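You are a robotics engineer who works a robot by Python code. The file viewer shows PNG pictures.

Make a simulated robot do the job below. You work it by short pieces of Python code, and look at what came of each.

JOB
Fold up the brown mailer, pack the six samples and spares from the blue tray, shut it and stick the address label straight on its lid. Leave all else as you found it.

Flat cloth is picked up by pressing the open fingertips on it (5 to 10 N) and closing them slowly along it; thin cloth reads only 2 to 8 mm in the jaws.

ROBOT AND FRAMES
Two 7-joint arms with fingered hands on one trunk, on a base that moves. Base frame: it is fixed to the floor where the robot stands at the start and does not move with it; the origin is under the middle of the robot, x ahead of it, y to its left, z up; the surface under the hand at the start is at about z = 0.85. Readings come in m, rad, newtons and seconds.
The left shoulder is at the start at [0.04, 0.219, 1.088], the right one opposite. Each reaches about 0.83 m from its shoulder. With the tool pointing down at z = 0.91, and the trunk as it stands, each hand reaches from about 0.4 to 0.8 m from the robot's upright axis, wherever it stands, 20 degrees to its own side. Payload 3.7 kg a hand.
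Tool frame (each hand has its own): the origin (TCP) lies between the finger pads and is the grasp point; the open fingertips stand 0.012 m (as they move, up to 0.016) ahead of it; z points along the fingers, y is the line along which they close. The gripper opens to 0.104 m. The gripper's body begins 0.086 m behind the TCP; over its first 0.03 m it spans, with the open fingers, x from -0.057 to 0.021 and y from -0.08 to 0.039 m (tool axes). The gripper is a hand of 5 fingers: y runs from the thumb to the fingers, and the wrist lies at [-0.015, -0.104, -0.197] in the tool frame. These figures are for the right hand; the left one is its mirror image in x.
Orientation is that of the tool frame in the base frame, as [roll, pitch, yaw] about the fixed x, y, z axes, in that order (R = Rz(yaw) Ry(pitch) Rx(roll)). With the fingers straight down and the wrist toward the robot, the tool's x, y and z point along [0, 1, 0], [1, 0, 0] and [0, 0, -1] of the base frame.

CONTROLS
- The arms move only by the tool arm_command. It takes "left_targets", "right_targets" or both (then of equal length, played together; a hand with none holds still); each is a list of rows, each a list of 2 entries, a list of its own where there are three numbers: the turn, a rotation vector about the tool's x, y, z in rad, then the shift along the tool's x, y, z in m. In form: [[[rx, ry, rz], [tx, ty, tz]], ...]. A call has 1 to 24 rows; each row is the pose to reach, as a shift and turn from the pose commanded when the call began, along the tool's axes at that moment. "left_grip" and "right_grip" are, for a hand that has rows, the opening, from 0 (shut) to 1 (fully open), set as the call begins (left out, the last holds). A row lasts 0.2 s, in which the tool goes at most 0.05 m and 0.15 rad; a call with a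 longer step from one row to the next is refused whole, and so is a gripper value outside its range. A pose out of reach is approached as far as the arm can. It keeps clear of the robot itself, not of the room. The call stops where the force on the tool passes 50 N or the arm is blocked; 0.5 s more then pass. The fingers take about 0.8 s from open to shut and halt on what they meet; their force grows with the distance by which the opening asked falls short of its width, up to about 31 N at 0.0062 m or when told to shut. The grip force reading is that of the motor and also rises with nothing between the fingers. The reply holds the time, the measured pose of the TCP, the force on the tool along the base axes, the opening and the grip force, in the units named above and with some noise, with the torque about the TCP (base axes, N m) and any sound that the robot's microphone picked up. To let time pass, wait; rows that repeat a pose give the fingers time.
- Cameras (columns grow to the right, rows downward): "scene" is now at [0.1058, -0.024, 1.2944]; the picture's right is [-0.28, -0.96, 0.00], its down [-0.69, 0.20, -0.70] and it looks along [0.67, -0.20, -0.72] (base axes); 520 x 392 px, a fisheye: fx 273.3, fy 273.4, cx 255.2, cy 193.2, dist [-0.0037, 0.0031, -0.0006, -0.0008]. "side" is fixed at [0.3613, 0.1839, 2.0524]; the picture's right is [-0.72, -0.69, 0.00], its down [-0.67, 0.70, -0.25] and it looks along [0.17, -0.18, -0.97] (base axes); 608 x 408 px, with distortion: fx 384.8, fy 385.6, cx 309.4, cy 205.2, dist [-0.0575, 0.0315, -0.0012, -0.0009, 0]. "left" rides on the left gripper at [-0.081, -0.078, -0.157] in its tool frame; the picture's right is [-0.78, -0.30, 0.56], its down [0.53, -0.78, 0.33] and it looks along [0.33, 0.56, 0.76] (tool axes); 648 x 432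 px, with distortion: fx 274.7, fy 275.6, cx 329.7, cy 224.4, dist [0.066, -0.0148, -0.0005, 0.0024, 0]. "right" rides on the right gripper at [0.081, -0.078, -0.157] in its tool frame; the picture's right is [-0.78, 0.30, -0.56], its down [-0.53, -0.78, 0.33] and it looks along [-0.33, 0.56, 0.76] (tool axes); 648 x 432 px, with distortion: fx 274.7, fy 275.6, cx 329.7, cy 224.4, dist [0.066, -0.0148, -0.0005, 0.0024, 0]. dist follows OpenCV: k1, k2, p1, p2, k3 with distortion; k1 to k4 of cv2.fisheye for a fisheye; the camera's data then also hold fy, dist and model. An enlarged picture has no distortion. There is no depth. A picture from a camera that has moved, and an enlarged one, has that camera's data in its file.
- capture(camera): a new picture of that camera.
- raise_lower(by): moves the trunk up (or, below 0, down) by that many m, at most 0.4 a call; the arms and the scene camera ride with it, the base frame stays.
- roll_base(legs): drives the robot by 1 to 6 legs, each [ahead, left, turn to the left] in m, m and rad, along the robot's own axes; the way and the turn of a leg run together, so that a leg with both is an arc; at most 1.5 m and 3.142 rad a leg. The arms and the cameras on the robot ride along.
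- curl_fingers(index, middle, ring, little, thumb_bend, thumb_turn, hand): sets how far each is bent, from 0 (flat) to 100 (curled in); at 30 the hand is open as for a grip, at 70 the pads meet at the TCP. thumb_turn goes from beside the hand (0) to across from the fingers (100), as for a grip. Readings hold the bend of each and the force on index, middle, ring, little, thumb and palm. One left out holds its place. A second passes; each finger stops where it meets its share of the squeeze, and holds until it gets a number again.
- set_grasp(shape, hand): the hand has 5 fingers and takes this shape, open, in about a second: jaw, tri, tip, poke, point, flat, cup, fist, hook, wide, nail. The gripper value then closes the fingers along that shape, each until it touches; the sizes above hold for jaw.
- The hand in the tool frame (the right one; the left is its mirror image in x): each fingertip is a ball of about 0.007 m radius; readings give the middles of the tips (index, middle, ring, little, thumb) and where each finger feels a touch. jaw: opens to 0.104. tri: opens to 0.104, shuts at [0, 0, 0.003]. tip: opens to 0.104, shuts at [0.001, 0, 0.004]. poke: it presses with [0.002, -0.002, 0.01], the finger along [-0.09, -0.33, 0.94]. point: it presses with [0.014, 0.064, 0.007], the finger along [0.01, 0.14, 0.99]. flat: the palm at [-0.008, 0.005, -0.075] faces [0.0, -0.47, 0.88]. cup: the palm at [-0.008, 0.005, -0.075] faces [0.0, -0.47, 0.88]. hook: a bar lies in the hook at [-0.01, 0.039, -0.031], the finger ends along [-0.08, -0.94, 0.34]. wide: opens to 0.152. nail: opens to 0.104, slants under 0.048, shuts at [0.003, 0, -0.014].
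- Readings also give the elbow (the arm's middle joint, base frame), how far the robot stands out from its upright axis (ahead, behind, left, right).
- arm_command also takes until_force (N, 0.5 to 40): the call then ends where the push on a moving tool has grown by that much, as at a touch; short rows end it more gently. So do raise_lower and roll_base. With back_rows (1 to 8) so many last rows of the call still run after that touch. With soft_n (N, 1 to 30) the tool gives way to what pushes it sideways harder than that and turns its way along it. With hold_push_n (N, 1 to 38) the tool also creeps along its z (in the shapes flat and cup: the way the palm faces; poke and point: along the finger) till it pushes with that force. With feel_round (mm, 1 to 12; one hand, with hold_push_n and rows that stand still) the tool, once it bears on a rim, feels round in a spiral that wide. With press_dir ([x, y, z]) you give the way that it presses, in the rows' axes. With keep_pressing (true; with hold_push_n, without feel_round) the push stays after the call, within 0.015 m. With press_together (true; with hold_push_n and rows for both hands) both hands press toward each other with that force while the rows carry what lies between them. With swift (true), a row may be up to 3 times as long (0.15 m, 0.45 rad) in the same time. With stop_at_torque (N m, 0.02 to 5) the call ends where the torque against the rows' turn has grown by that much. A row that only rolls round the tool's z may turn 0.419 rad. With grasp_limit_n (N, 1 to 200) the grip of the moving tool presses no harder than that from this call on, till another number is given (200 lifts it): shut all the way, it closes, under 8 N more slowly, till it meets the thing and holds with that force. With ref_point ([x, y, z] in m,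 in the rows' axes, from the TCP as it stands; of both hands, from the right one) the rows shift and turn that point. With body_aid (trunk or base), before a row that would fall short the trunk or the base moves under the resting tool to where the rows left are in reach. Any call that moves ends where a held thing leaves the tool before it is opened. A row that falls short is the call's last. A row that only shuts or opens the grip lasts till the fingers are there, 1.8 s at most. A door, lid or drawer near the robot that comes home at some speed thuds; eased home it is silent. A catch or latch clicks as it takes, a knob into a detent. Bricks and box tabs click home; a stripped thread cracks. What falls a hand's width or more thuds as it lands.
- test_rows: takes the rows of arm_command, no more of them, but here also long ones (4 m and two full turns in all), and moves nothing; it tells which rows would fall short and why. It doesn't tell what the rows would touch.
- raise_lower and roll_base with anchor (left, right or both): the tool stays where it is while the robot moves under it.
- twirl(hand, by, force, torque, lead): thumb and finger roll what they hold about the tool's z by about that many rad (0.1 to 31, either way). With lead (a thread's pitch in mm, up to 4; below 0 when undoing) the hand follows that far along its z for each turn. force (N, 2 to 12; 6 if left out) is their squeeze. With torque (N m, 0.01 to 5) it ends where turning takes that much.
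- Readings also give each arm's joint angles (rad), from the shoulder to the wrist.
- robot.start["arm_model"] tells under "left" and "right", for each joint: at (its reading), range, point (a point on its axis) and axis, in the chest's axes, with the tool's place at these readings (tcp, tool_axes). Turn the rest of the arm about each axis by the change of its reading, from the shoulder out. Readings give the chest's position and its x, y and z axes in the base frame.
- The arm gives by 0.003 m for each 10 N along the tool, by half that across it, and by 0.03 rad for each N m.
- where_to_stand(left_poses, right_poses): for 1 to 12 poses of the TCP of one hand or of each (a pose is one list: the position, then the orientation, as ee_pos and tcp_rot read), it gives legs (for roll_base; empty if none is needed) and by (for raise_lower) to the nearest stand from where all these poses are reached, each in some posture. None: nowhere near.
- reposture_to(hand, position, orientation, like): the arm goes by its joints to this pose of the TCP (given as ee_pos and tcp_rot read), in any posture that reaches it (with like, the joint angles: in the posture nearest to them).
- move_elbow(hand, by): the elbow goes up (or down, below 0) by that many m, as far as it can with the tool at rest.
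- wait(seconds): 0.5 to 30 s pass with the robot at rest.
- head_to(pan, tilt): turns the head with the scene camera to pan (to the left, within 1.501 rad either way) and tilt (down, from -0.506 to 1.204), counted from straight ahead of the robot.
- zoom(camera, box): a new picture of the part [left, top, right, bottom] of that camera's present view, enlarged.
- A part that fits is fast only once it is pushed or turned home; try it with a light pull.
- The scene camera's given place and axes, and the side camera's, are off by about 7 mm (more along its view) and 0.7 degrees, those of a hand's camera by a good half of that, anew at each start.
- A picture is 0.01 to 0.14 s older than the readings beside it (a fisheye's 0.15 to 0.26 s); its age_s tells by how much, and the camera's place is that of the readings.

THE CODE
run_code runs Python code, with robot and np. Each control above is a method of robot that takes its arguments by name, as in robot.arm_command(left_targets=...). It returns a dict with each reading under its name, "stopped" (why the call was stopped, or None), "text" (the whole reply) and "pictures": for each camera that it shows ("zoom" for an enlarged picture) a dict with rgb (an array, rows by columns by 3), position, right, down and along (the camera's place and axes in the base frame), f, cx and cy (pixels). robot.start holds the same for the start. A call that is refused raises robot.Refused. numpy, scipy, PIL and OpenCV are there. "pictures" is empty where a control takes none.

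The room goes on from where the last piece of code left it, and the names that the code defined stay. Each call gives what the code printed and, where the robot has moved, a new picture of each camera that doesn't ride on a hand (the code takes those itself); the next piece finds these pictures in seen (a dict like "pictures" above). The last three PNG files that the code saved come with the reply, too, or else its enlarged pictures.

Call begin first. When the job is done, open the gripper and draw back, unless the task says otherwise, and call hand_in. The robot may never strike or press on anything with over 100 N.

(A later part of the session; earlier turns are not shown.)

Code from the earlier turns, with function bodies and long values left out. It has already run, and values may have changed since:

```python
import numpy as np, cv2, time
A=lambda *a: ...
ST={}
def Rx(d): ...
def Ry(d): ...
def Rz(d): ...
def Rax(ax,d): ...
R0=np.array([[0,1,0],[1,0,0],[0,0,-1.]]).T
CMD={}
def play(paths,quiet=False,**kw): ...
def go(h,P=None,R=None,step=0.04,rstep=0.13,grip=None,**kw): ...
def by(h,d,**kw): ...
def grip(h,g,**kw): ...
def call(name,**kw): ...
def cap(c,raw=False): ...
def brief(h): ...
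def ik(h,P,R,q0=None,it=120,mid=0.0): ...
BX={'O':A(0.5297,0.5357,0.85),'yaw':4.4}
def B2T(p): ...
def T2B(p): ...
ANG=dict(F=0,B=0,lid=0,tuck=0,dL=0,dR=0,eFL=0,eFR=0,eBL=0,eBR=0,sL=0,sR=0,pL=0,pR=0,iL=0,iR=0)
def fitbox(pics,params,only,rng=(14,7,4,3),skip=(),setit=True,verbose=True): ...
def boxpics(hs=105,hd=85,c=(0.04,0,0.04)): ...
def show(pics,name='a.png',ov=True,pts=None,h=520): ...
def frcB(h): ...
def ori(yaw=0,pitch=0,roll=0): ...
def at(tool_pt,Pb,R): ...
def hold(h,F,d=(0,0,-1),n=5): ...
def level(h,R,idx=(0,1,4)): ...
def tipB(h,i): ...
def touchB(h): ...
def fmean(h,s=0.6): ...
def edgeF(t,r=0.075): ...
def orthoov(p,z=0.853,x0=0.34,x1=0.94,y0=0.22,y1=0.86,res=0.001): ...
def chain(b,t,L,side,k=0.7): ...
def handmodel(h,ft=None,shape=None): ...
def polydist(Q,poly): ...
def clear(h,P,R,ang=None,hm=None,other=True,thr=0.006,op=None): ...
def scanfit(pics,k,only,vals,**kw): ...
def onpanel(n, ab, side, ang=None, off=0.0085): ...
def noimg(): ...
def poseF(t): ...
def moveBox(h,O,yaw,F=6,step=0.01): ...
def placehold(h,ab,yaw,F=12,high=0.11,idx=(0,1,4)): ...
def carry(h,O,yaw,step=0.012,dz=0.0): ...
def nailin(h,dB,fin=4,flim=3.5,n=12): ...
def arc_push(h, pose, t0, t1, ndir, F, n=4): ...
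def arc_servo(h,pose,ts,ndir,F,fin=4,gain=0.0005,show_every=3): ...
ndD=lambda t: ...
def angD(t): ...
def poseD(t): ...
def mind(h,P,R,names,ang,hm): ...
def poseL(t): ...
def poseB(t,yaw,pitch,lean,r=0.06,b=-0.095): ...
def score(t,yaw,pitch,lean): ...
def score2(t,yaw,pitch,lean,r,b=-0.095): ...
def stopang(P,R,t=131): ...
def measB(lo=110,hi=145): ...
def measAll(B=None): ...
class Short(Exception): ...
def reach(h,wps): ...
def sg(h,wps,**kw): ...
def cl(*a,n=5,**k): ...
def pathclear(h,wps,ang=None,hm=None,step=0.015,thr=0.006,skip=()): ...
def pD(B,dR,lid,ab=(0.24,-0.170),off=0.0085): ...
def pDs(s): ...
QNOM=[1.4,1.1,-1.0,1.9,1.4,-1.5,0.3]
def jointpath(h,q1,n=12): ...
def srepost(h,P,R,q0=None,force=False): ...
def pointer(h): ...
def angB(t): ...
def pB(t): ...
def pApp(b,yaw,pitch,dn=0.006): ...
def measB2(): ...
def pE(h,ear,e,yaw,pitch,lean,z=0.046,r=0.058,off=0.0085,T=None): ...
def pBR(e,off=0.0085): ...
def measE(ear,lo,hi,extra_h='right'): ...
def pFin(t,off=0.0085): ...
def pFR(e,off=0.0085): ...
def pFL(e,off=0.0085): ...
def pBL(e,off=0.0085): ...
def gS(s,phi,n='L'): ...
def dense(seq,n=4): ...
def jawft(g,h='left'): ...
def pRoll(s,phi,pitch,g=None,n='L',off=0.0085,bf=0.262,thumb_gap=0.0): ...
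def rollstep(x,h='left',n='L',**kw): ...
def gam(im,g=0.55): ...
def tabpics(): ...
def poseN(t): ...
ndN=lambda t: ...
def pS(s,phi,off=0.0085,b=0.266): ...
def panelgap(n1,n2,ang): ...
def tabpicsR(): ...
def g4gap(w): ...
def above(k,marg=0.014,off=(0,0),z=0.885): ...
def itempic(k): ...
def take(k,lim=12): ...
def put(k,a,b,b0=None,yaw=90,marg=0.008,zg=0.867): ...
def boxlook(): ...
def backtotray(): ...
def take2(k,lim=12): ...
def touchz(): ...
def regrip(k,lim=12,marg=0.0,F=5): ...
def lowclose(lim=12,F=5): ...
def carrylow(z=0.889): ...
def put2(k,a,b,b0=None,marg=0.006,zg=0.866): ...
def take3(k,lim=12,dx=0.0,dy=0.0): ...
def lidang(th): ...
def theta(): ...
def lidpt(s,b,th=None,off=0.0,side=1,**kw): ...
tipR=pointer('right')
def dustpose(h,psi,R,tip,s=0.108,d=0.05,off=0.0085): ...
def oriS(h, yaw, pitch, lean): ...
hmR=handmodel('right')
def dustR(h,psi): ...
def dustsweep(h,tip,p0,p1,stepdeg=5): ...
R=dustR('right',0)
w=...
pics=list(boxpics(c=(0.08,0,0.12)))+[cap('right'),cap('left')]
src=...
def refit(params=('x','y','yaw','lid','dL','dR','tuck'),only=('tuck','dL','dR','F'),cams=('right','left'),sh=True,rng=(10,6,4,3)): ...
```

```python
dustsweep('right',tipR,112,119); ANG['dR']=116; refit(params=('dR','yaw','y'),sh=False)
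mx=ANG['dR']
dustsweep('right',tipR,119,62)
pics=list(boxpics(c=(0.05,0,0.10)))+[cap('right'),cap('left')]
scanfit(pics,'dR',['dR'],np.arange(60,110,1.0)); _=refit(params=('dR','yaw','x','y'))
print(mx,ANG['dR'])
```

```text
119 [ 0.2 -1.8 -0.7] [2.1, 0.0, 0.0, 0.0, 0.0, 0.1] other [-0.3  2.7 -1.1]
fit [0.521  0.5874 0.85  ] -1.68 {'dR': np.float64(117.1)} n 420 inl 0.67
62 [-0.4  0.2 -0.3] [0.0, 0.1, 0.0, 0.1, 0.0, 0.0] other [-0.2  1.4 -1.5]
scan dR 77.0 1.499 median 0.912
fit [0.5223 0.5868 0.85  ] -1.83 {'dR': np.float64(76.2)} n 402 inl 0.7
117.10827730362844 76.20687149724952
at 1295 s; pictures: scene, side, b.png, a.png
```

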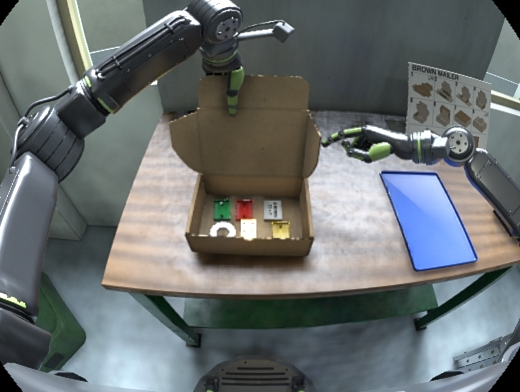

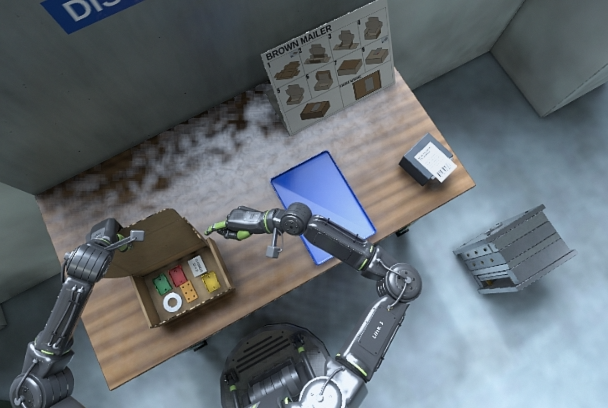

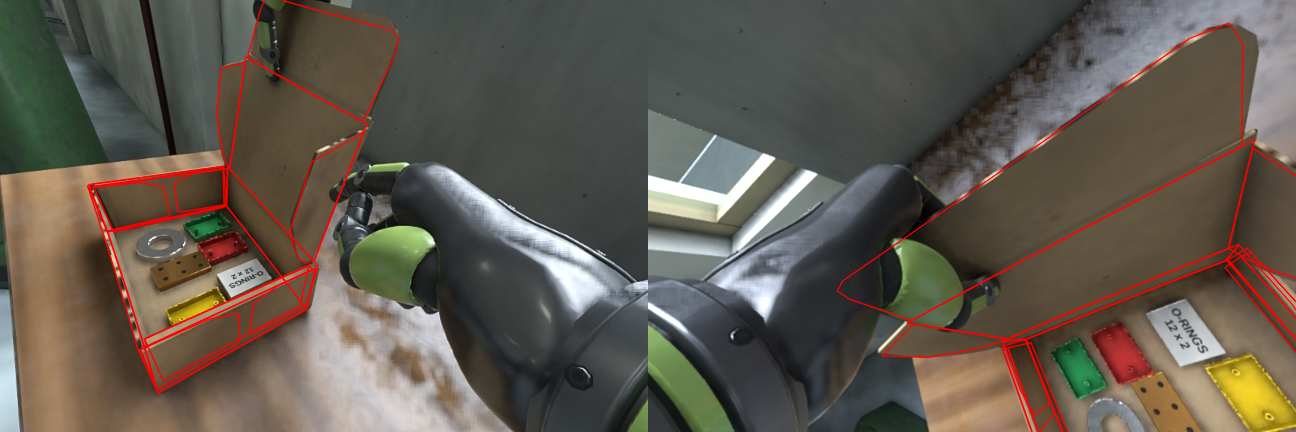

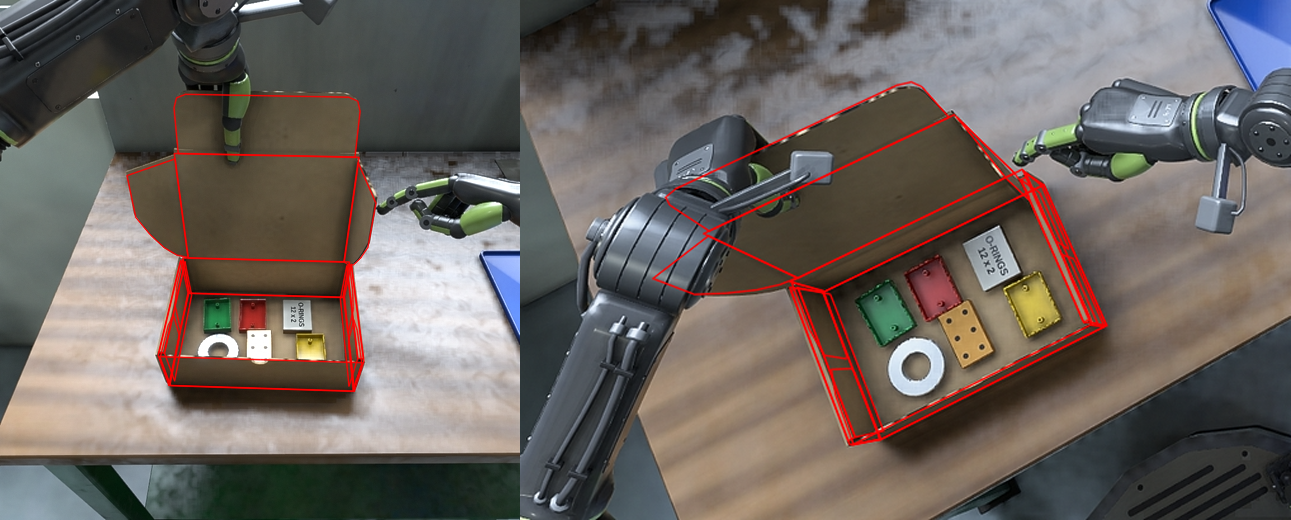

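```python
dustsweep('right',tipR,62,128); ANG['dR']=125; refit(params=('dR','yaw','y'),sh=False)
mx=ANG['dR']
dustsweep('right',tipR,128,70)
pics=list(boxpics(c=(0.05,0,0.10)))+[cap('right'),cap('left')]
scanfit(pics,'dR',['dR'],np.arange(60,110,1.0)); _=refit(params=('dR','yaw','x','y'))
print(mx,ANG['dR'])
```

```text
128 [-1.1 -1.9  0.2] [2.4, 0.0, 0.1, 0.1, 0.0, 0.1] other [ 0.6  2.1 -1.3]
fit [0.5223 0.5869 0.85  ] -1.68 {'dR': np.float64(125.3)} n 411 inl 0.68
70 [-0.8 -0.2  0.4] [0.0, 0.0, 0.1, 0.1, 0.0, 0.0] other [ 0.7  1.1 -1.5]
scan dR 86.0 1.436 median 1.003
fit [0.5223 0.5865 0.85  ] -1.8 {'dR': np.float64(84.7)} n 411 inl 0.69
125.33857823387203 84.71938808351545
at 1301 s; pictures: scene, side, b.png, a.png
```

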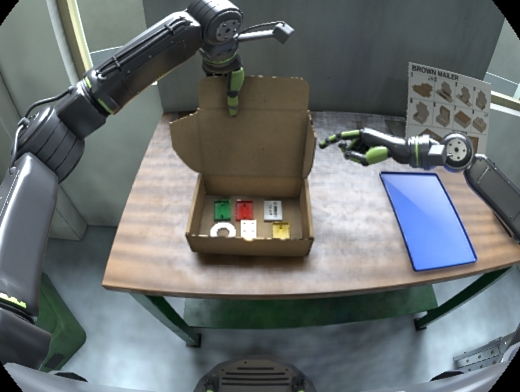

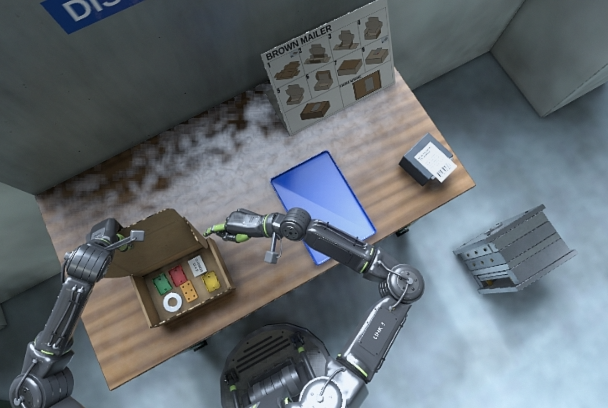

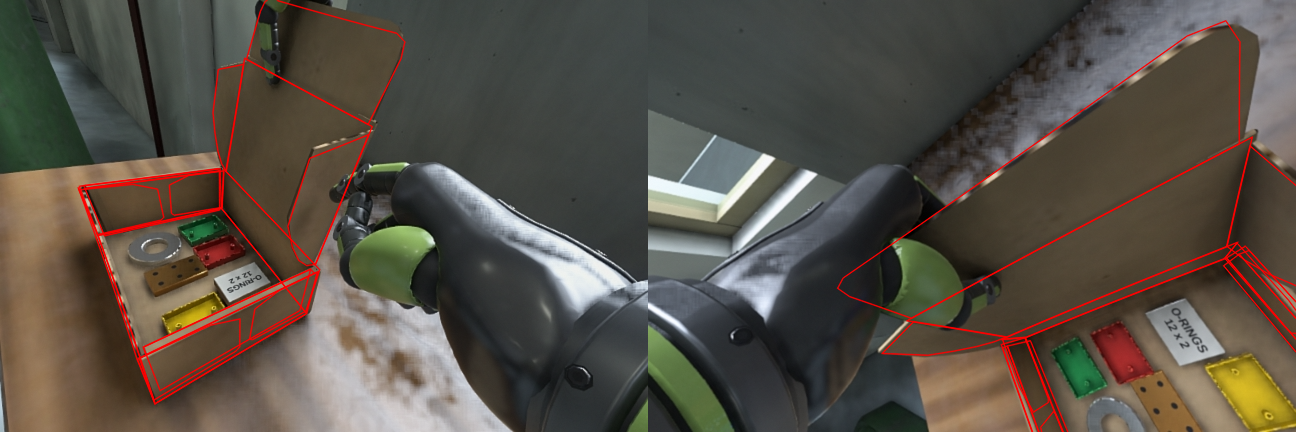

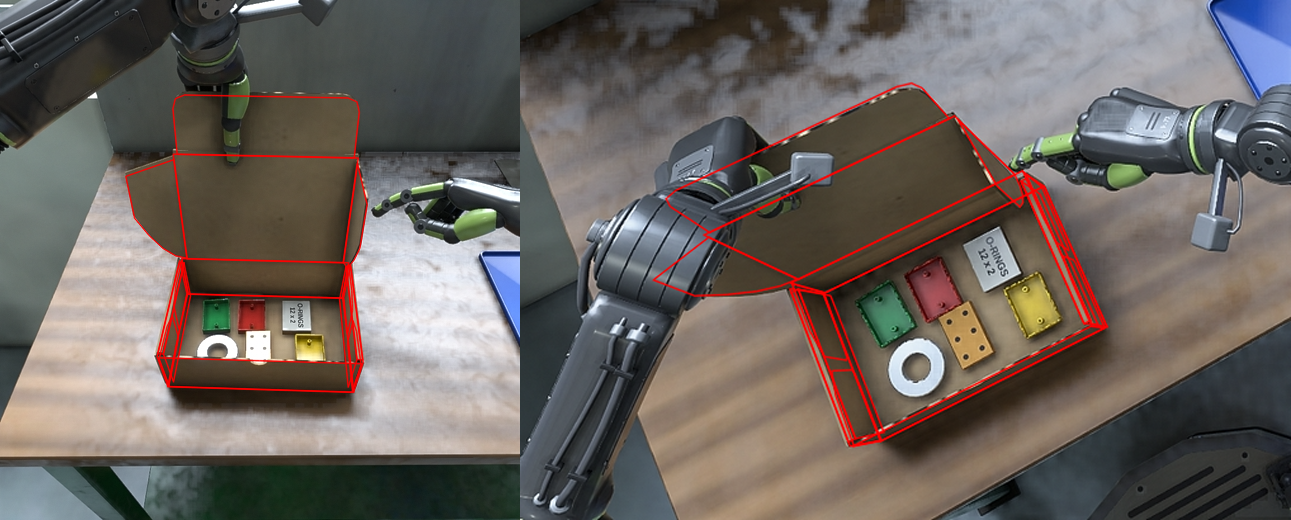

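```python
P,R=CMD['right']
sg('right',[(P+A(-0.02,-0.07,0.02),R),(A(0.52,0.30,1.10),ori(25))],step=0.03)
play({'left':[CMD['left']]*2},left_grip=0.0,grasp_limit_n=6,quiet=True)
Pb=T2B(CMD['left'][0]); off=Pb-lidpt(0.159,Pb[1]); print(off,theta())
path=[(B2T(lidpt(0.159,Pb[1],th)+off),ori(0,np.interp(th,[102,121.6],[-7,-12]))) for th in np.linspace(103,116,6)]
play({'left':path}); print(frcB('left'))
play({'left':[CMD['left']]*4},left_grip=0.85)
ANG['lid']=lidang(118)
w=[(B2T(lidpt(0.21,0.036))+A(-0.004,0,0),ori(0,-3)),(B2T(lidpt(0.255,0.036))+A(-0.010,0,0.006),ori(0,5)),(A(0.60,0.70,1.16),ori(-10,5)),(A(0.50,0.88,1.10),ori(-25))]
sg('left',w,step=0.025,grasp_limit_n=200)
tipL=pointer('left'); print(ST['left_fingertips'])
call('set_grasp',shape='jaw',hand='right'); grip('right',0.85,quiet=True)
pics=list(boxpics(c=(0.05,0,0.10)))
ANG['tuck']=0; scanfit(pics,'lid',['tuck','dL','dR'],np.arange(-35,-5,1.0)); _=refit(); print(theta())
```

```text
R p=[0.52   0.3006 1.1006] f=[-1.1  0.2  0.4] gap=0.0279 gf=0.0 ff=[0.1, 0.1, 0.0, 0.1, 0.1, 0.0]
[ 0.0085  0.     -0.0009] 100.46017986721382
L p=[0.6878 0.6204 1.0687] f=[-0.4  1.5  0.3] gap=0.0002 gf=6.0 ff=[1.1, 3.0, 2.1, 0.1, 6.3, 0.0]
[-0.4002  1.4491  0.3   ]
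L p=[0.6869 0.6203 1.0673] f=[0.1 0.1 0.2] gap=0.0899 gf=0.0 ff=[0.1, 0.0, 0.0, 0.0, 0.1, 0.0]
L p=[0.4992 0.8802 1.0992] f=[-1.   0.1 -0.5] gap=0.0899 gf=0.1 ff=[0.0, 0.0, 0.0, 0.0, 0.0, 0.0]
[[-0.0138, 0.0637, -0.0002], [0.0102, -0.0076, -0.0565], [0.0243, -0.0098, -0.0625], [0.0372, -0.01, -0.0655], [-0.0103, 0.037, -0.0343]]
scan lid -24.0 0.741 median 0.498
fit [0.5334 0.5857 0.85  ] -2.14 {'lid': np.float64(-18.0), 'dL': np.float64(1.7), 'dR': np.float64(84.4), 'tuck': np.float64(-4.3)} n 447 inl 0.74
111.8220657471465
at 1319 s; pictures: scene, side, b.png, a.png
```

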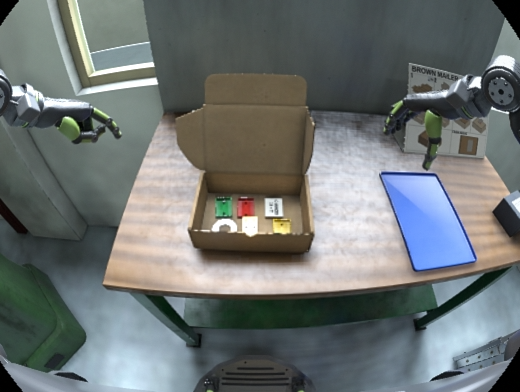

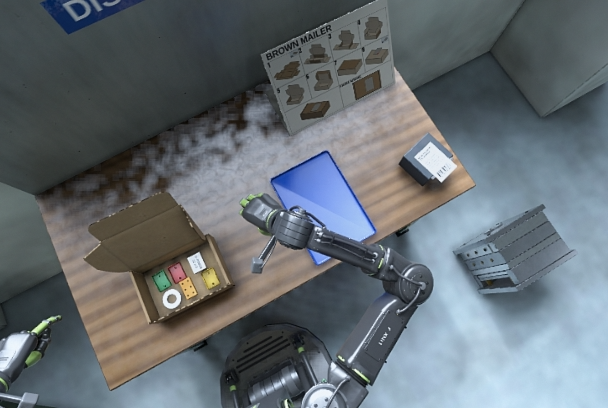

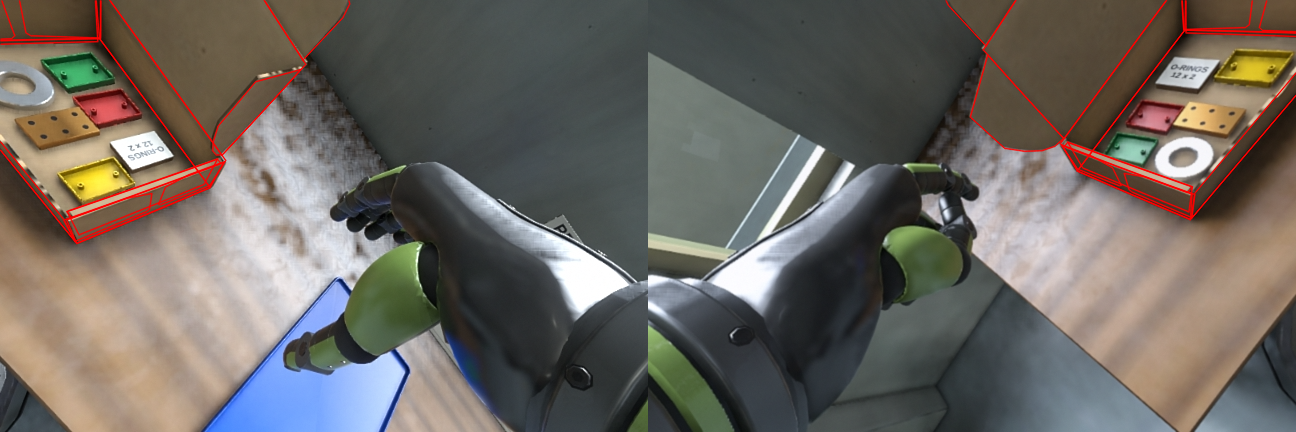

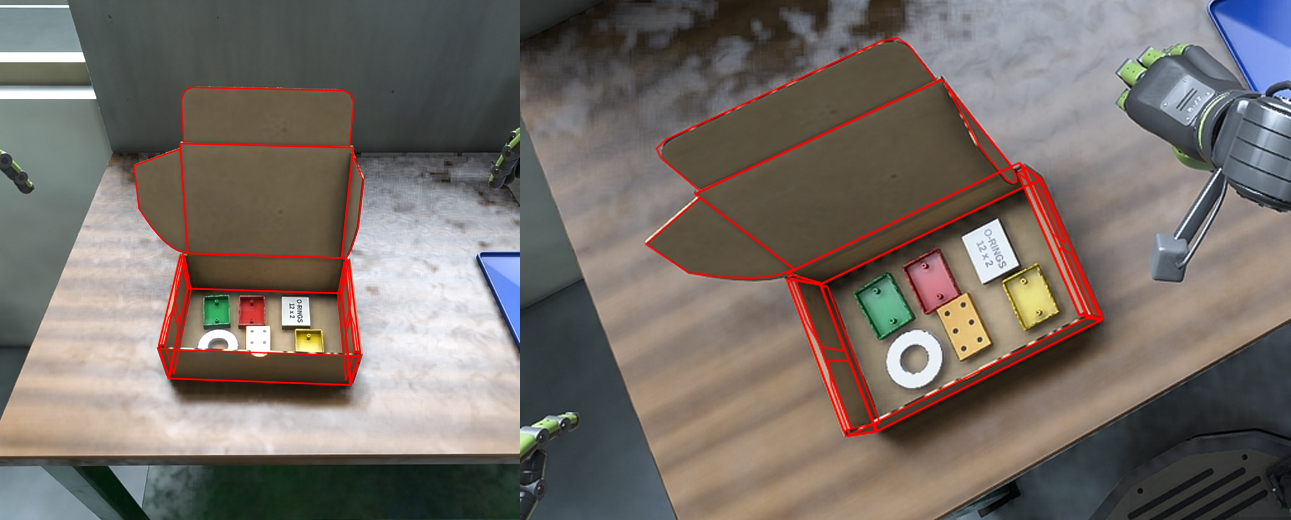

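```python
hmR=handmodel('right'); R=ori(0,-9); R1=ori(0,5)
wR=[(A(0.60,0.50,1.16),R1),(B2T(lidpt(0.255,-0.04))+A(-0.006,0,0.004),R1),(B2T(lidpt(0.21,-0.04))+A(-0.002,0,0),ori(0,-2)),(B2T(lidpt(0.159,-0.04)),R)]
print(pathclear('right',wR,thr=0.012),reach('right',wR))
sg('right',wR[:3],step=0.025)
r=go('right',*wR[3],step=0.008,until_force=2.5)
play({'right':[CMD['right']]*8},right_grip=0.0,grasp_limit_n=6)
play({'right':[CMD['right']]*4},right_grip=0.0,grasp_limit_n=16); print(fmean('right'),ST['right_touch'])
_=refit(); print(theta())
R=dustR('left',0)
w=[dustpose('left',-5,R,tipL,s=0.13,d=0.15,off=0.0),dustpose('left',-5,R,tipL,d=0.095,off=0.016),dustpose('left',-5,R,tipL,off=0.014)]
print(pathclear('left',w,thr=0.01),reach('left',w+[dustpose('left',p,dustR('left',p),tipL) for p in (30,60,90,128)]))
for p in (0,40,80,128): print(p,cl('left',*dustpose('left',p,dustR('left',p),tipL),{'dL':p},thr=0.015))
```

```text
{'palm|tuck': 2.6, 'littleP|tuck': 4.8, 'indexP|tuck': 6.9, 'ringP|tuck': 9.1, 'middleP|tuck': 11.4} (True, 'every row is in reach')
R p=[0.6943 0.5387 1.1225] f=[-0.9  0.3 -0.3] gap=0.0873 gf=0.2 ff=[0.0, 0.1, 0.1, 0.0, 0.0, 0.1]
R p=[0.6776 0.5393 1.0754] f=[0.6 0.1 0.2] gap=0.0873 gf=0.1 ff=[0.0, 0.0, 0.0, 0.3, 0.0, 0.0]
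R p=[0.6776 0.5391 1.0751] f=[-0.5 -0.1  0.7] gap=0.0040 gf=6.0 ff=[2.3, 0.9, 0.1, 0.0, 3.5, 0.0]
R p=[0.6776 0.539  1.0753] f=[-0.7 -0.5  0.5] gap=0.0014 gf=16.4 ff=[8.7, 3.0, 0.3, 0.0, 11.8, 0.0]
[ 1.22 -0.73  0.3 ] [[0.0071, -0.0073, 0.0013], [-0.0103, -0.0069, 0.0026], None, None, [0.0007, -0.0106, 0.0028]]
fit [0.5339 0.5871 0.85  ] -2.71 {'lid': np.float64(-13.2), 'dL': np.float64(3.0), 'dR': np.float64(83.7), 'tuck': np.float64(-4.9)} n 374 inl 0.76
107.03308742997581
{} (False, 'left hand would fall short: row 1, 2 (row 1: the arm is stretched; short by 0.009 m and 0.035 rad; another posture of the arm reaches the last pose; with body_aid the robot looks for a place from which the rows are in reach)')
0 {'index|dL': -0.0, 'indexM|dL': 2.1, 'indexP|dL': 11.1, 'thumb|dL': 14.4}
40 {'index|dL': -0.0, 'indexM|dL': 5.4}
80 {'index|dL': -0.0, 'indexM|dL': 7.6}
128 {'index|dL': 0.0, 'indexM|dL': 9.2}
at 1333 s; pictures: scene, side, b.png, a.png
```

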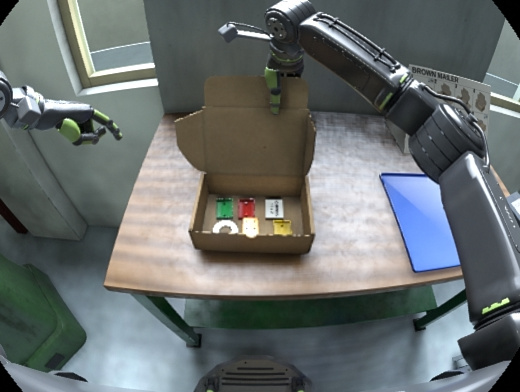

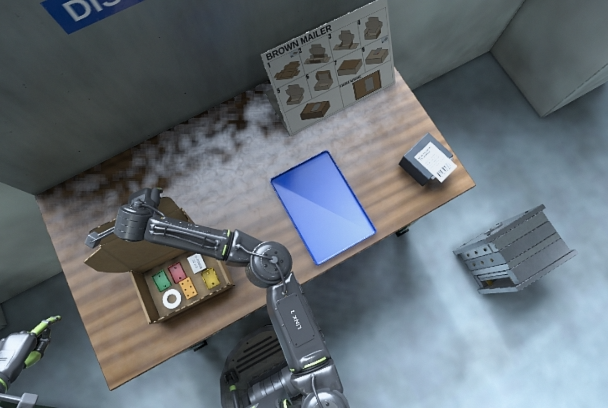

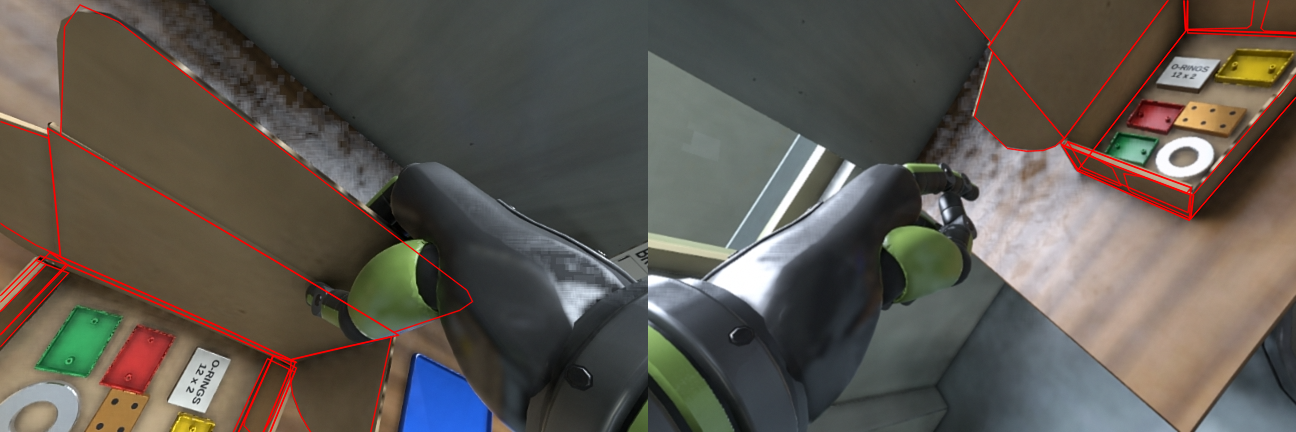

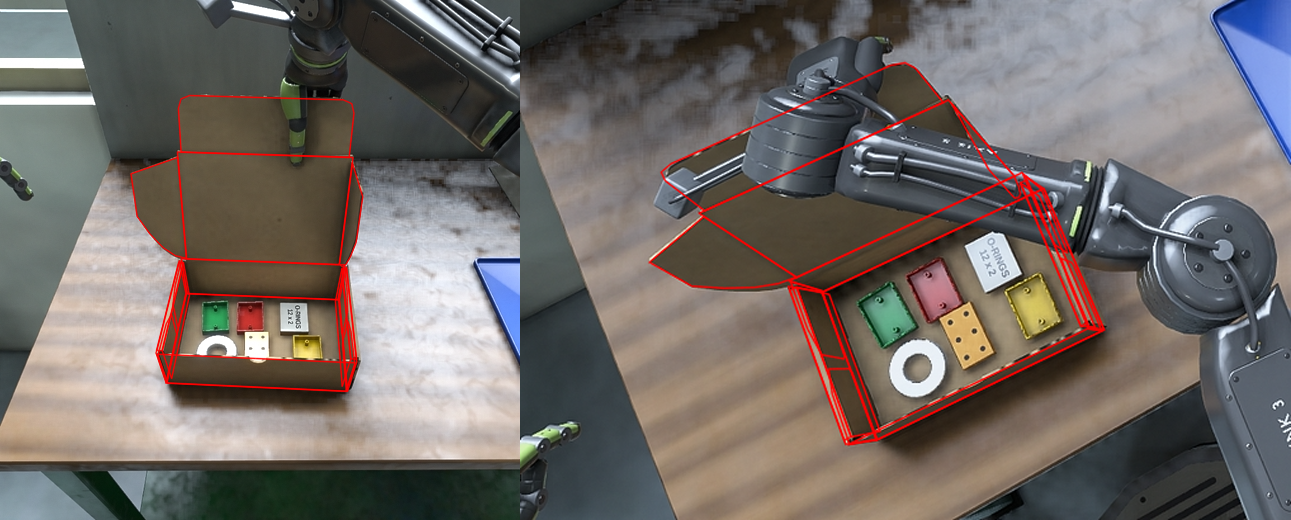

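```python
Pb=T2B(CMD['right'][0]); th0=theta(); off=Pb-lidpt(0.159,Pb[1]); print(off)
play({'right':[(B2T(lidpt(0.159,Pb[1],th)+off+A(0,0,-0.0005)),CMD['right'][1]) for th in np.linspace(th0,101,5)[1:]]})
ANG['lid']=lidang(101); refit(sh=False)
R=dustR('left',0); Ra=dustR('left',50)
w=[dustpose('left',10,Ra,tipL,s=0.12,d=0.13,off=0.0),dustpose('left',-4,R,tipL,d=0.088,off=0.012),dustpose('left',-4,R,tipL,off=0.012)]
print(pathclear('left',w,thr=0.01),reach('left',w+[dustpose('left',p,dustR('left',p),tipL) for p in (30,60,90,128)]))
sg('left',w,step=0.025)
for p0,p1 in ((-4,30),(30,50),(50,70)): dustsweep('left',tipL,p0,p1)
ANG['dL']=62; _=refit()
```

```text
[ 0.0125  0.     -0.0044]
R p=[0.6616 0.5392 1.0786] f=[ 1.  -0.8  2.8] gap=0.0012 gf=16.5 ff=[8.9, 3.3, 0.1, 0.0, 11.9, 0.1]
fit [0.5338 0.587  0.85  ] -2.61 {'lid': np.float64(-7.3), 'dL': np.float64(3.1), 'dR': np.float64(83.7), 'tuck': np.float64(-4.4)} n 375 inl 0.73
{'index|dL': 9.6} (True, 'every row is in reach')
L p=[0.6292 0.7956 1.01  ] f=[ 0.3 -0.1  0.1] gap=0.0276 gf=0.1 ff=[0.0, 0.0, 0.0, 0.0, 0.0, 0.0]
30 [ 1.3  0.9 -0.9] [1.5, 0.1, 0.0, 0.0, 0.0, 0.0] other [-1.4  0.1  1.1]
50 [-0.3  2.8 -0.5] [2.0, 0.0, 0.0, 0.2, 0.0, 0.0] other [-1.6 -0.6 -0.3]
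70 [ 1.6  3.  -0.3] [3.0, 0.1, 0.1, 0.1, 0.0, 0.0] other [-1.1 -1.6 -1.3]
fit [0.5349 0.5818 0.85  ] -1.72 {'lid': np.float64(-10.9), 'dL': np.float64(53.5), 'dR': np.float64(74.6), 'tuck': np.float64(14.1)} n 287 inl 0.69
at 1341 s; pictures: scene, side, b.png, a.png
```

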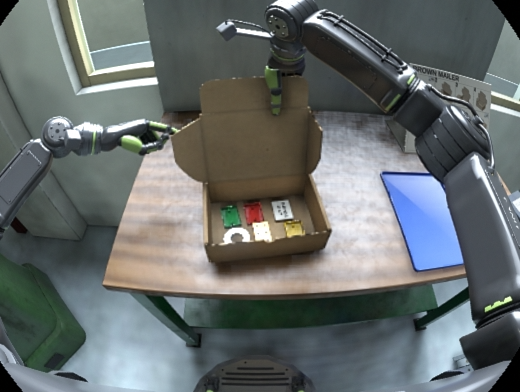

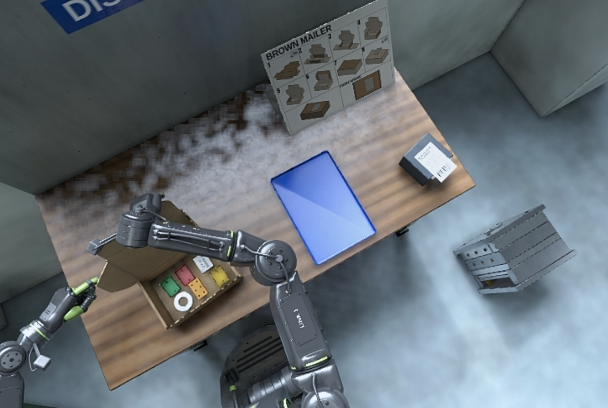

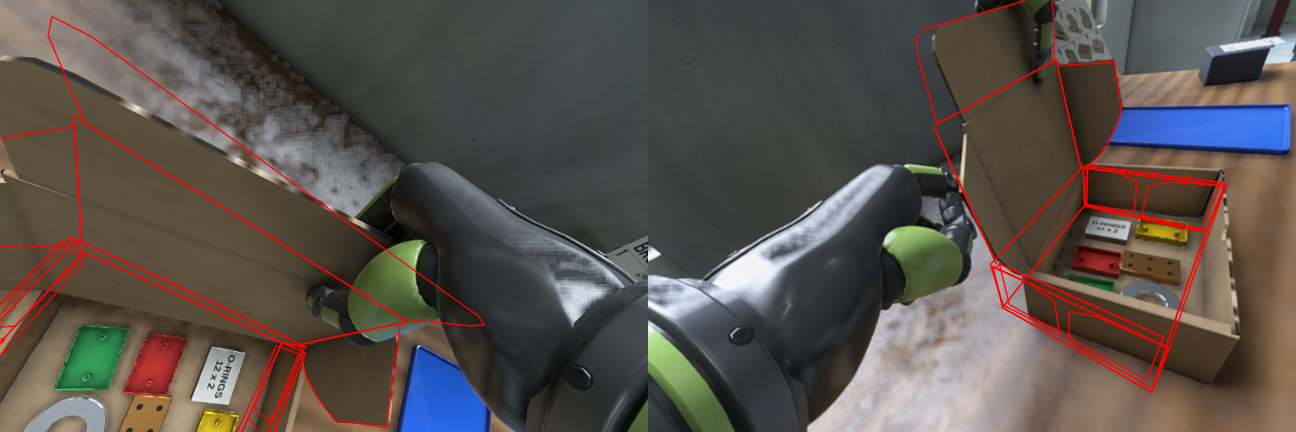

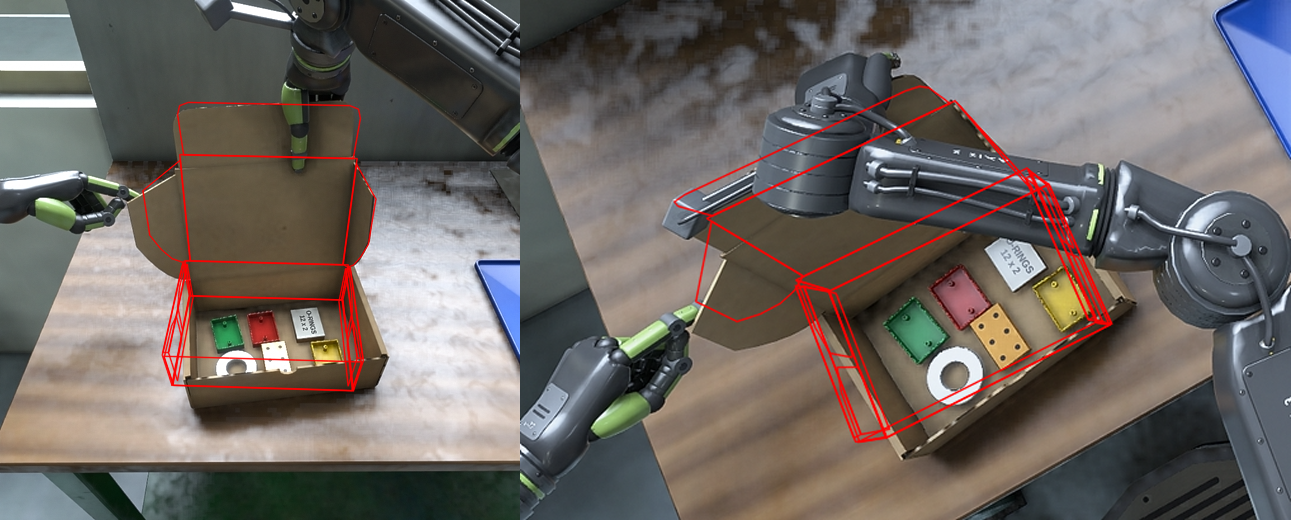

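```python
P,R=CMD['left']
sg('left',[(P+A(0.012,0.02,0),R),(P+A(0.0,0.07,0.01),R)],step=0.008)
print(frcB('right'))
BX['O']=A(0.502,0.555,0.85); BX['yaw']=9; ANG.update(lid=-14,dL=10,dR=84,tuck=0)
_=refit(rng=(16,10,6,4,3)); print(theta())
```

```text
L p=[0.5673 0.8398 1.0221] f=[0.3 0.4 0.1] gap=0.0279 gf=0.1 ff=[0.1, 0.1, 0.0, 0.0, 0.1, 0.0]
[-0.3162 -0.0041 -2.7   ]
fit [0.519  0.5642 0.85  ] 7.72 {'lid': np.float64(-10.5), 'dL': np.float64(8.7), 'dR': np.float64(83.5), 'tuck': np.float64(-5.4)} n 453 inl 0.78
104.34031510052955
at 1344 s; pictures: scene, side, b.png, a.png
```

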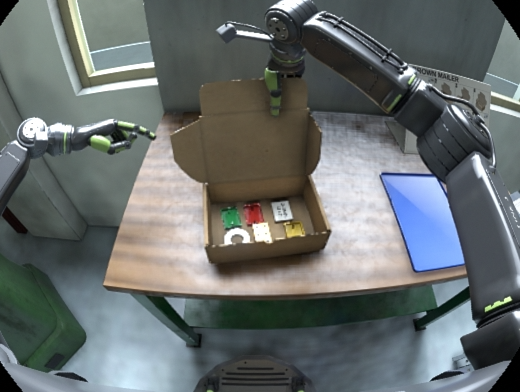

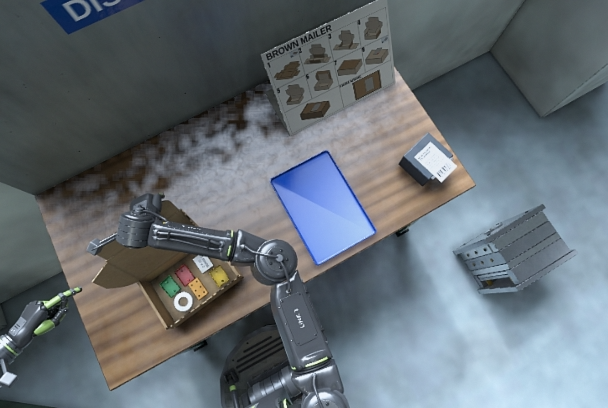

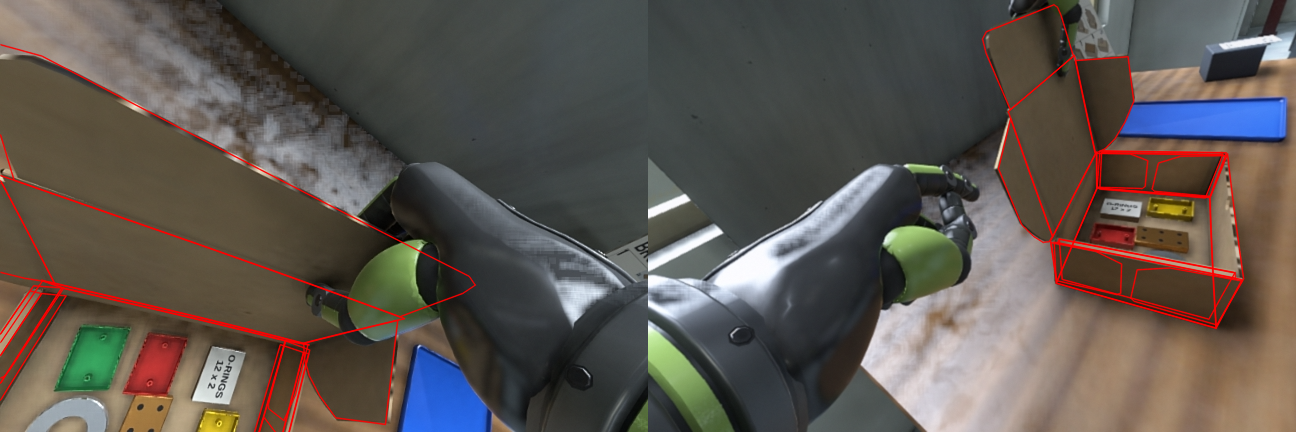

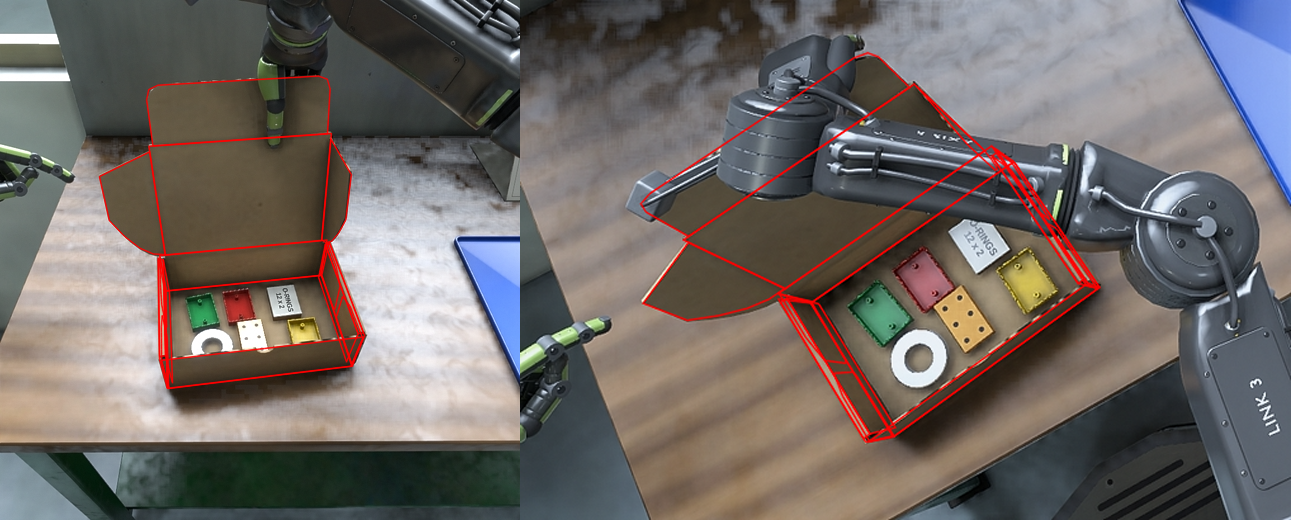

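```python
by('right',[0,0,-0.001],quiet=True)
play({'right':[CMD['right']]*4},right_grip=0.7)
pics=list(boxpics(c=(0.05,0,0.10))); ANG['lid']=-16; refit(sh=False); print(theta())
R=ori(0,-8); P=B2T(lidpt(0.160,0.04))
print(pathclear('right',[(P,R)],thr=0.008),reach('right',[(P,R)]))
sg('right',[(P,R)],step=0.012)
play({'right':[CMD['right']]*8},right_grip=0.0,grasp_limit_n=6,quiet=True)
play({'right':[CMD['right']]*4},right_grip=0.0,grasp_limit_n=20)
refit(sh=False); th0=theta(); Pb=T2B(CMD['right'][0]); H=lidpt(0,Pb[1]); print(th0,Pb)
def about(Pb,H,dth): return H+Rax((0,1,0),dth)@(Pb-H)
play({'right':[(B2T(about(Pb,H,d)+A(0,0,-0.0007)),ori(0,-5)) for d in np.linspace(0,98-th0,6)[1:]]})
for k in range(8):
    f=fmean('right',0.5)
    if ST['right_mean force'][2]>4.5: break
    by('right',[0,0,-0.0008],quiet=True)
print(ST['right_mean force'],brief('right'))
ANG['lid']=lidang(98); _=refit(); print(theta())
```

```text
R p=[0.6618 0.5403 1.077 ] f=[-0.6 -0.1 -0.1] gap=0.0719 gf=0.1 ff=[0.0, 0.0, 0.0, 0.1, 0.0, 0.1]
fit [0.5186 0.5639 0.85  ] 7.75 {'lid': np.float64(-12.9), 'dL': np.float64(8.1), 'dR': np.float64(83.8), 'tuck': np.float64(-4.9)} n 452 inl 0.76
106.7305354818501
{'palm|tuck': 0.6, 'littleP|tuck': 4.8} (True, 'every row is in reach')
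R p=[0.6442 0.621  1.0783] f=[ 1.1  1.1 -0.2] gap=0.0719 gf=0.1 ff=[0.0, 0.0, 0.0, 0.3, 0.0, 0.0]
R p=[0.6444 0.6209 1.0779] f=[-1.3 -0.5  0.9] gap=0.0000 gf=20.4 ff=[9.3, 3.3, 2.6, 2.5, 17.6, 0.1]
fit [0.5186 0.5639 0.85  ] 7.71 {'lid': np.float64(-11.5), 'dL': np.float64(8.2), 'dR': np.float64(83.6), 'tuck': np.float64(-4.2)} n 466 inl 0.79
105.37736543993168 [0.1331 0.0401 0.2296]
R p=[0.6236 0.6183 1.0838] f=[ 1.  -1.3 -1. ] gap=0.0000 gf=20.1 ff=[9.4, 4.0, 2.4, 1.5, 16.7, 0.1]
[1.59, -1.68, 6.03] R p=[0.6258 0.6192 1.0822] f=[ 1.5 -1.2  6. ] gap=0.0003 gf=20.1 ff=[9.5, 3.9, 4.2, 1.1, 18.2, 0.0]
fit [0.5189 0.5644 0.85  ] 8.01 {'lid': np.float64(-4.4), 'dL': np.float64(8.3), 'dR': np.float64(83.4), 'tuck': np.float64(-3.7)} n 461 inl 0.78
98.22478556366123
at 1360 s; pictures: scene, side, b.png, a.png
```

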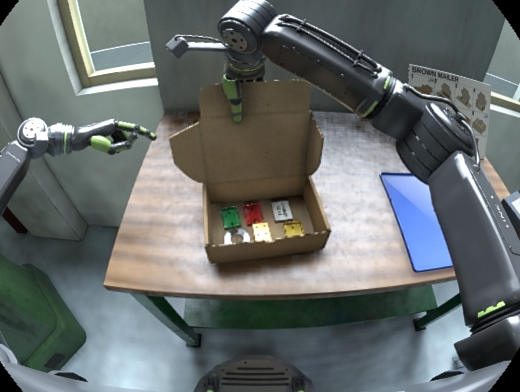

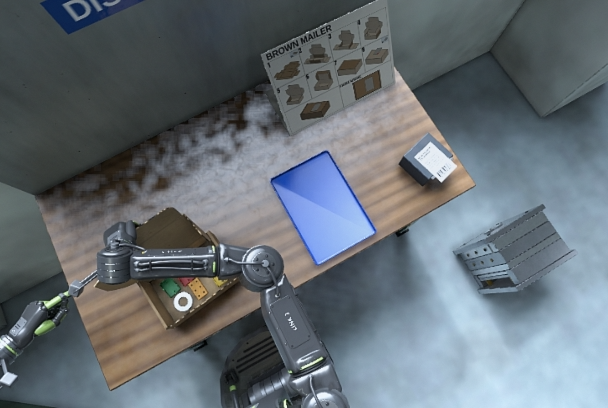

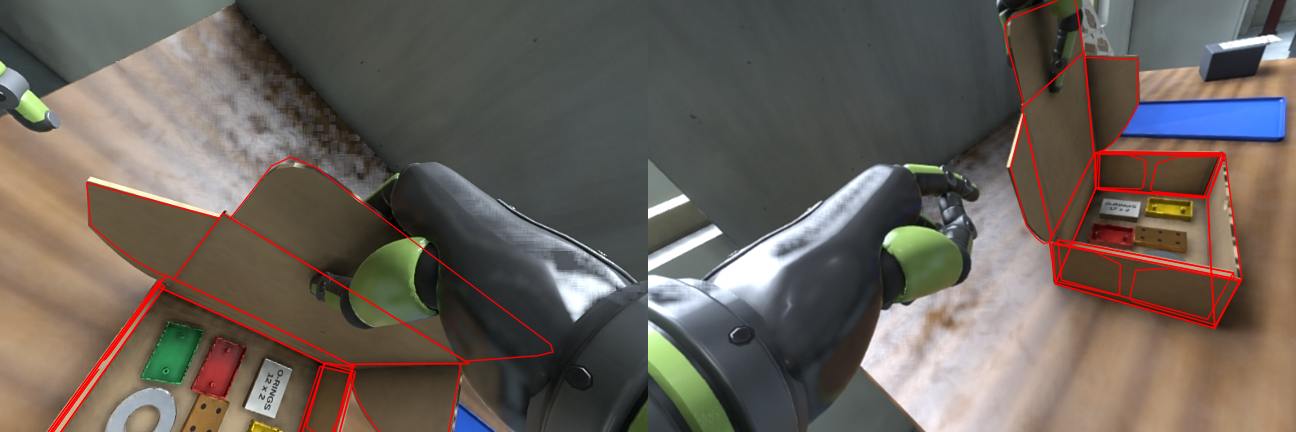

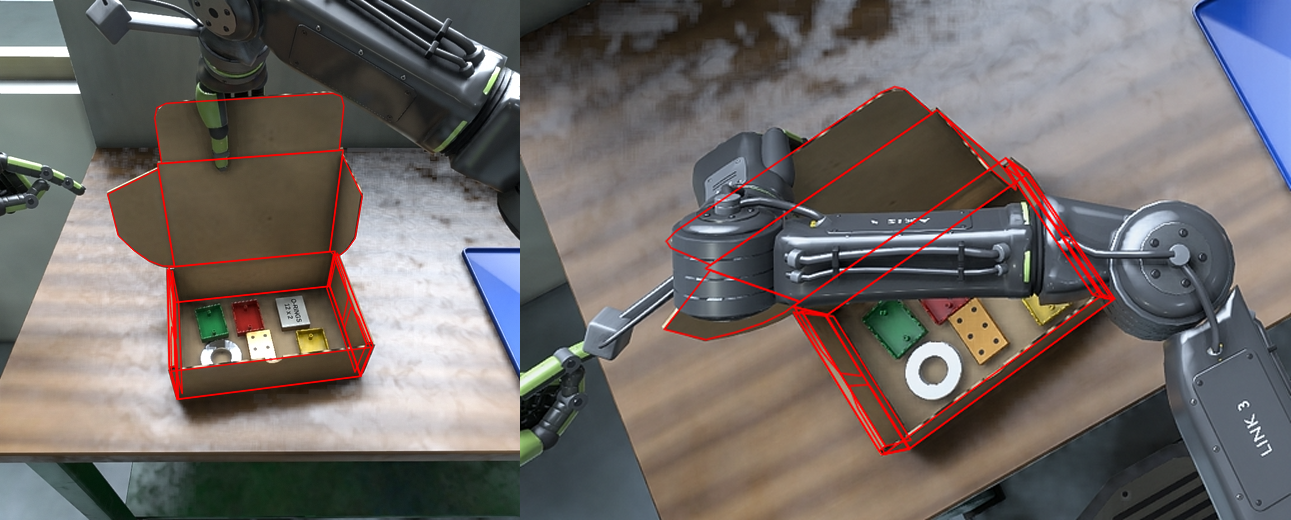

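```python
R=dustR('left',0)
w=[dustpose('left',0,R,tipL,d=0.088,off=0.014),dustpose('left',0,R,tipL,off=0.012)]
print(pathclear('left',w,thr=0.01),reach('left',w+[dustpose('left',p,dustR('left',p),tipL) for p in (30,60,90,128)]))
for p in (0,40,80,128): print(p,cl('left',*dustpose('left',p,dustR('left',p),tipL),{'dL':p},thr=0.015))
sg('left',w,step=0.02)
y0=BX['yaw']
for p0,p1 in ((0,35),(35,55),(55,75),(75,100),(100,118)):
    dustsweep('left',tipL,p0,p1); ANG['dL']=p1-6; refit(params=('x','y','yaw','lid','dL'),sh=False)
    if abs(BX['yaw']-y0)>4: break
_=refit()
```

```text
{} (True, 'every row is in reach')
0 {'index|dL': -0.4, 'indexM|dL': 4.1, 'indexP|dL': 12.8, 'thumb|dL': 14.0}
40 {'index|dL': -0.4, 'indexM|dL': 6.8}
80 {'index|dL': -0.3, 'indexM|dL': 7.9}
128 {'index|dL': -0.3, 'indexM|dL': 7.9}
L p=[0.5645 0.787  1.0097] f=[ 0.5  0.1 -0.5] gap=0.0279 gf=0.1 ff=[0.0, 0.0, 0.0, 0.0, 0.0, 0.0]
35 [ 3.4  0.3 -0.4] [2.9, 0.0, 0.1, 0.0, 0.1, 0.0] other [-0.8  0.5  5.8]
fit [0.5185 0.5641 0.85  ] 8.17 {'lid': np.float64(-4.1), 'dL': np.float64(30.7)} n 442 inl 0.74
55 [ 2.9  1.5 -0.2] [2.8, 0.0, 0.0, 0.0, 0.0, 0.1] other [-0.2 -0.   5.9]
fit [0.5186 0.5642 0.85  ] 8.24 {'lid': np.float64(-3.5), 'dL': np.float64(49.9)} n 449 inl 0.73
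75 [1.4 1.5 0.3] [2.2, 0.0, 0.0, 0.1, 0.1, 0.1] other [-0.2 -1.2  6. ]
fit [0.5189 0.5637 0.85  ] 8.45 {'lid': np.float64(-3.4), 'dL': np.float64(71.2)} n 469 inl 0.73
100 [0.6 1.6 0.7] [2.0, 0.1, 0.1, 0.0, 0.0, 0.1] other [ 0.3 -1.1  6.7]
fit [0.52   0.5644 0.85  ] 7.92 {'lid': np.float64(-3.9), 'dL': np.float64(95.4)} n 475 inl 0.7
118 [-1.6  2.1 -0.8] [1.7, 0.0, 0.0, 0.1, 0.0, 0.0] other [ 1.8 -1.6  5.5]
fit [0.5187 0.5637 0.85  ] 8.22 {'lid': np.float64(-3.7), 'dL': np.float64(116.9)} n 473 inl 0.68
fit [0.5187 0.5635 0.85  ] 8.2 {'lid': np.float64(-3.2), 'dL': np.float64(117.0), 'dR': np.float64(84.2), 'tuck': np.float64(-7.7)} n 462 inl 0.76
at 1369 s; pictures: scene, side, b.png, a.png
```

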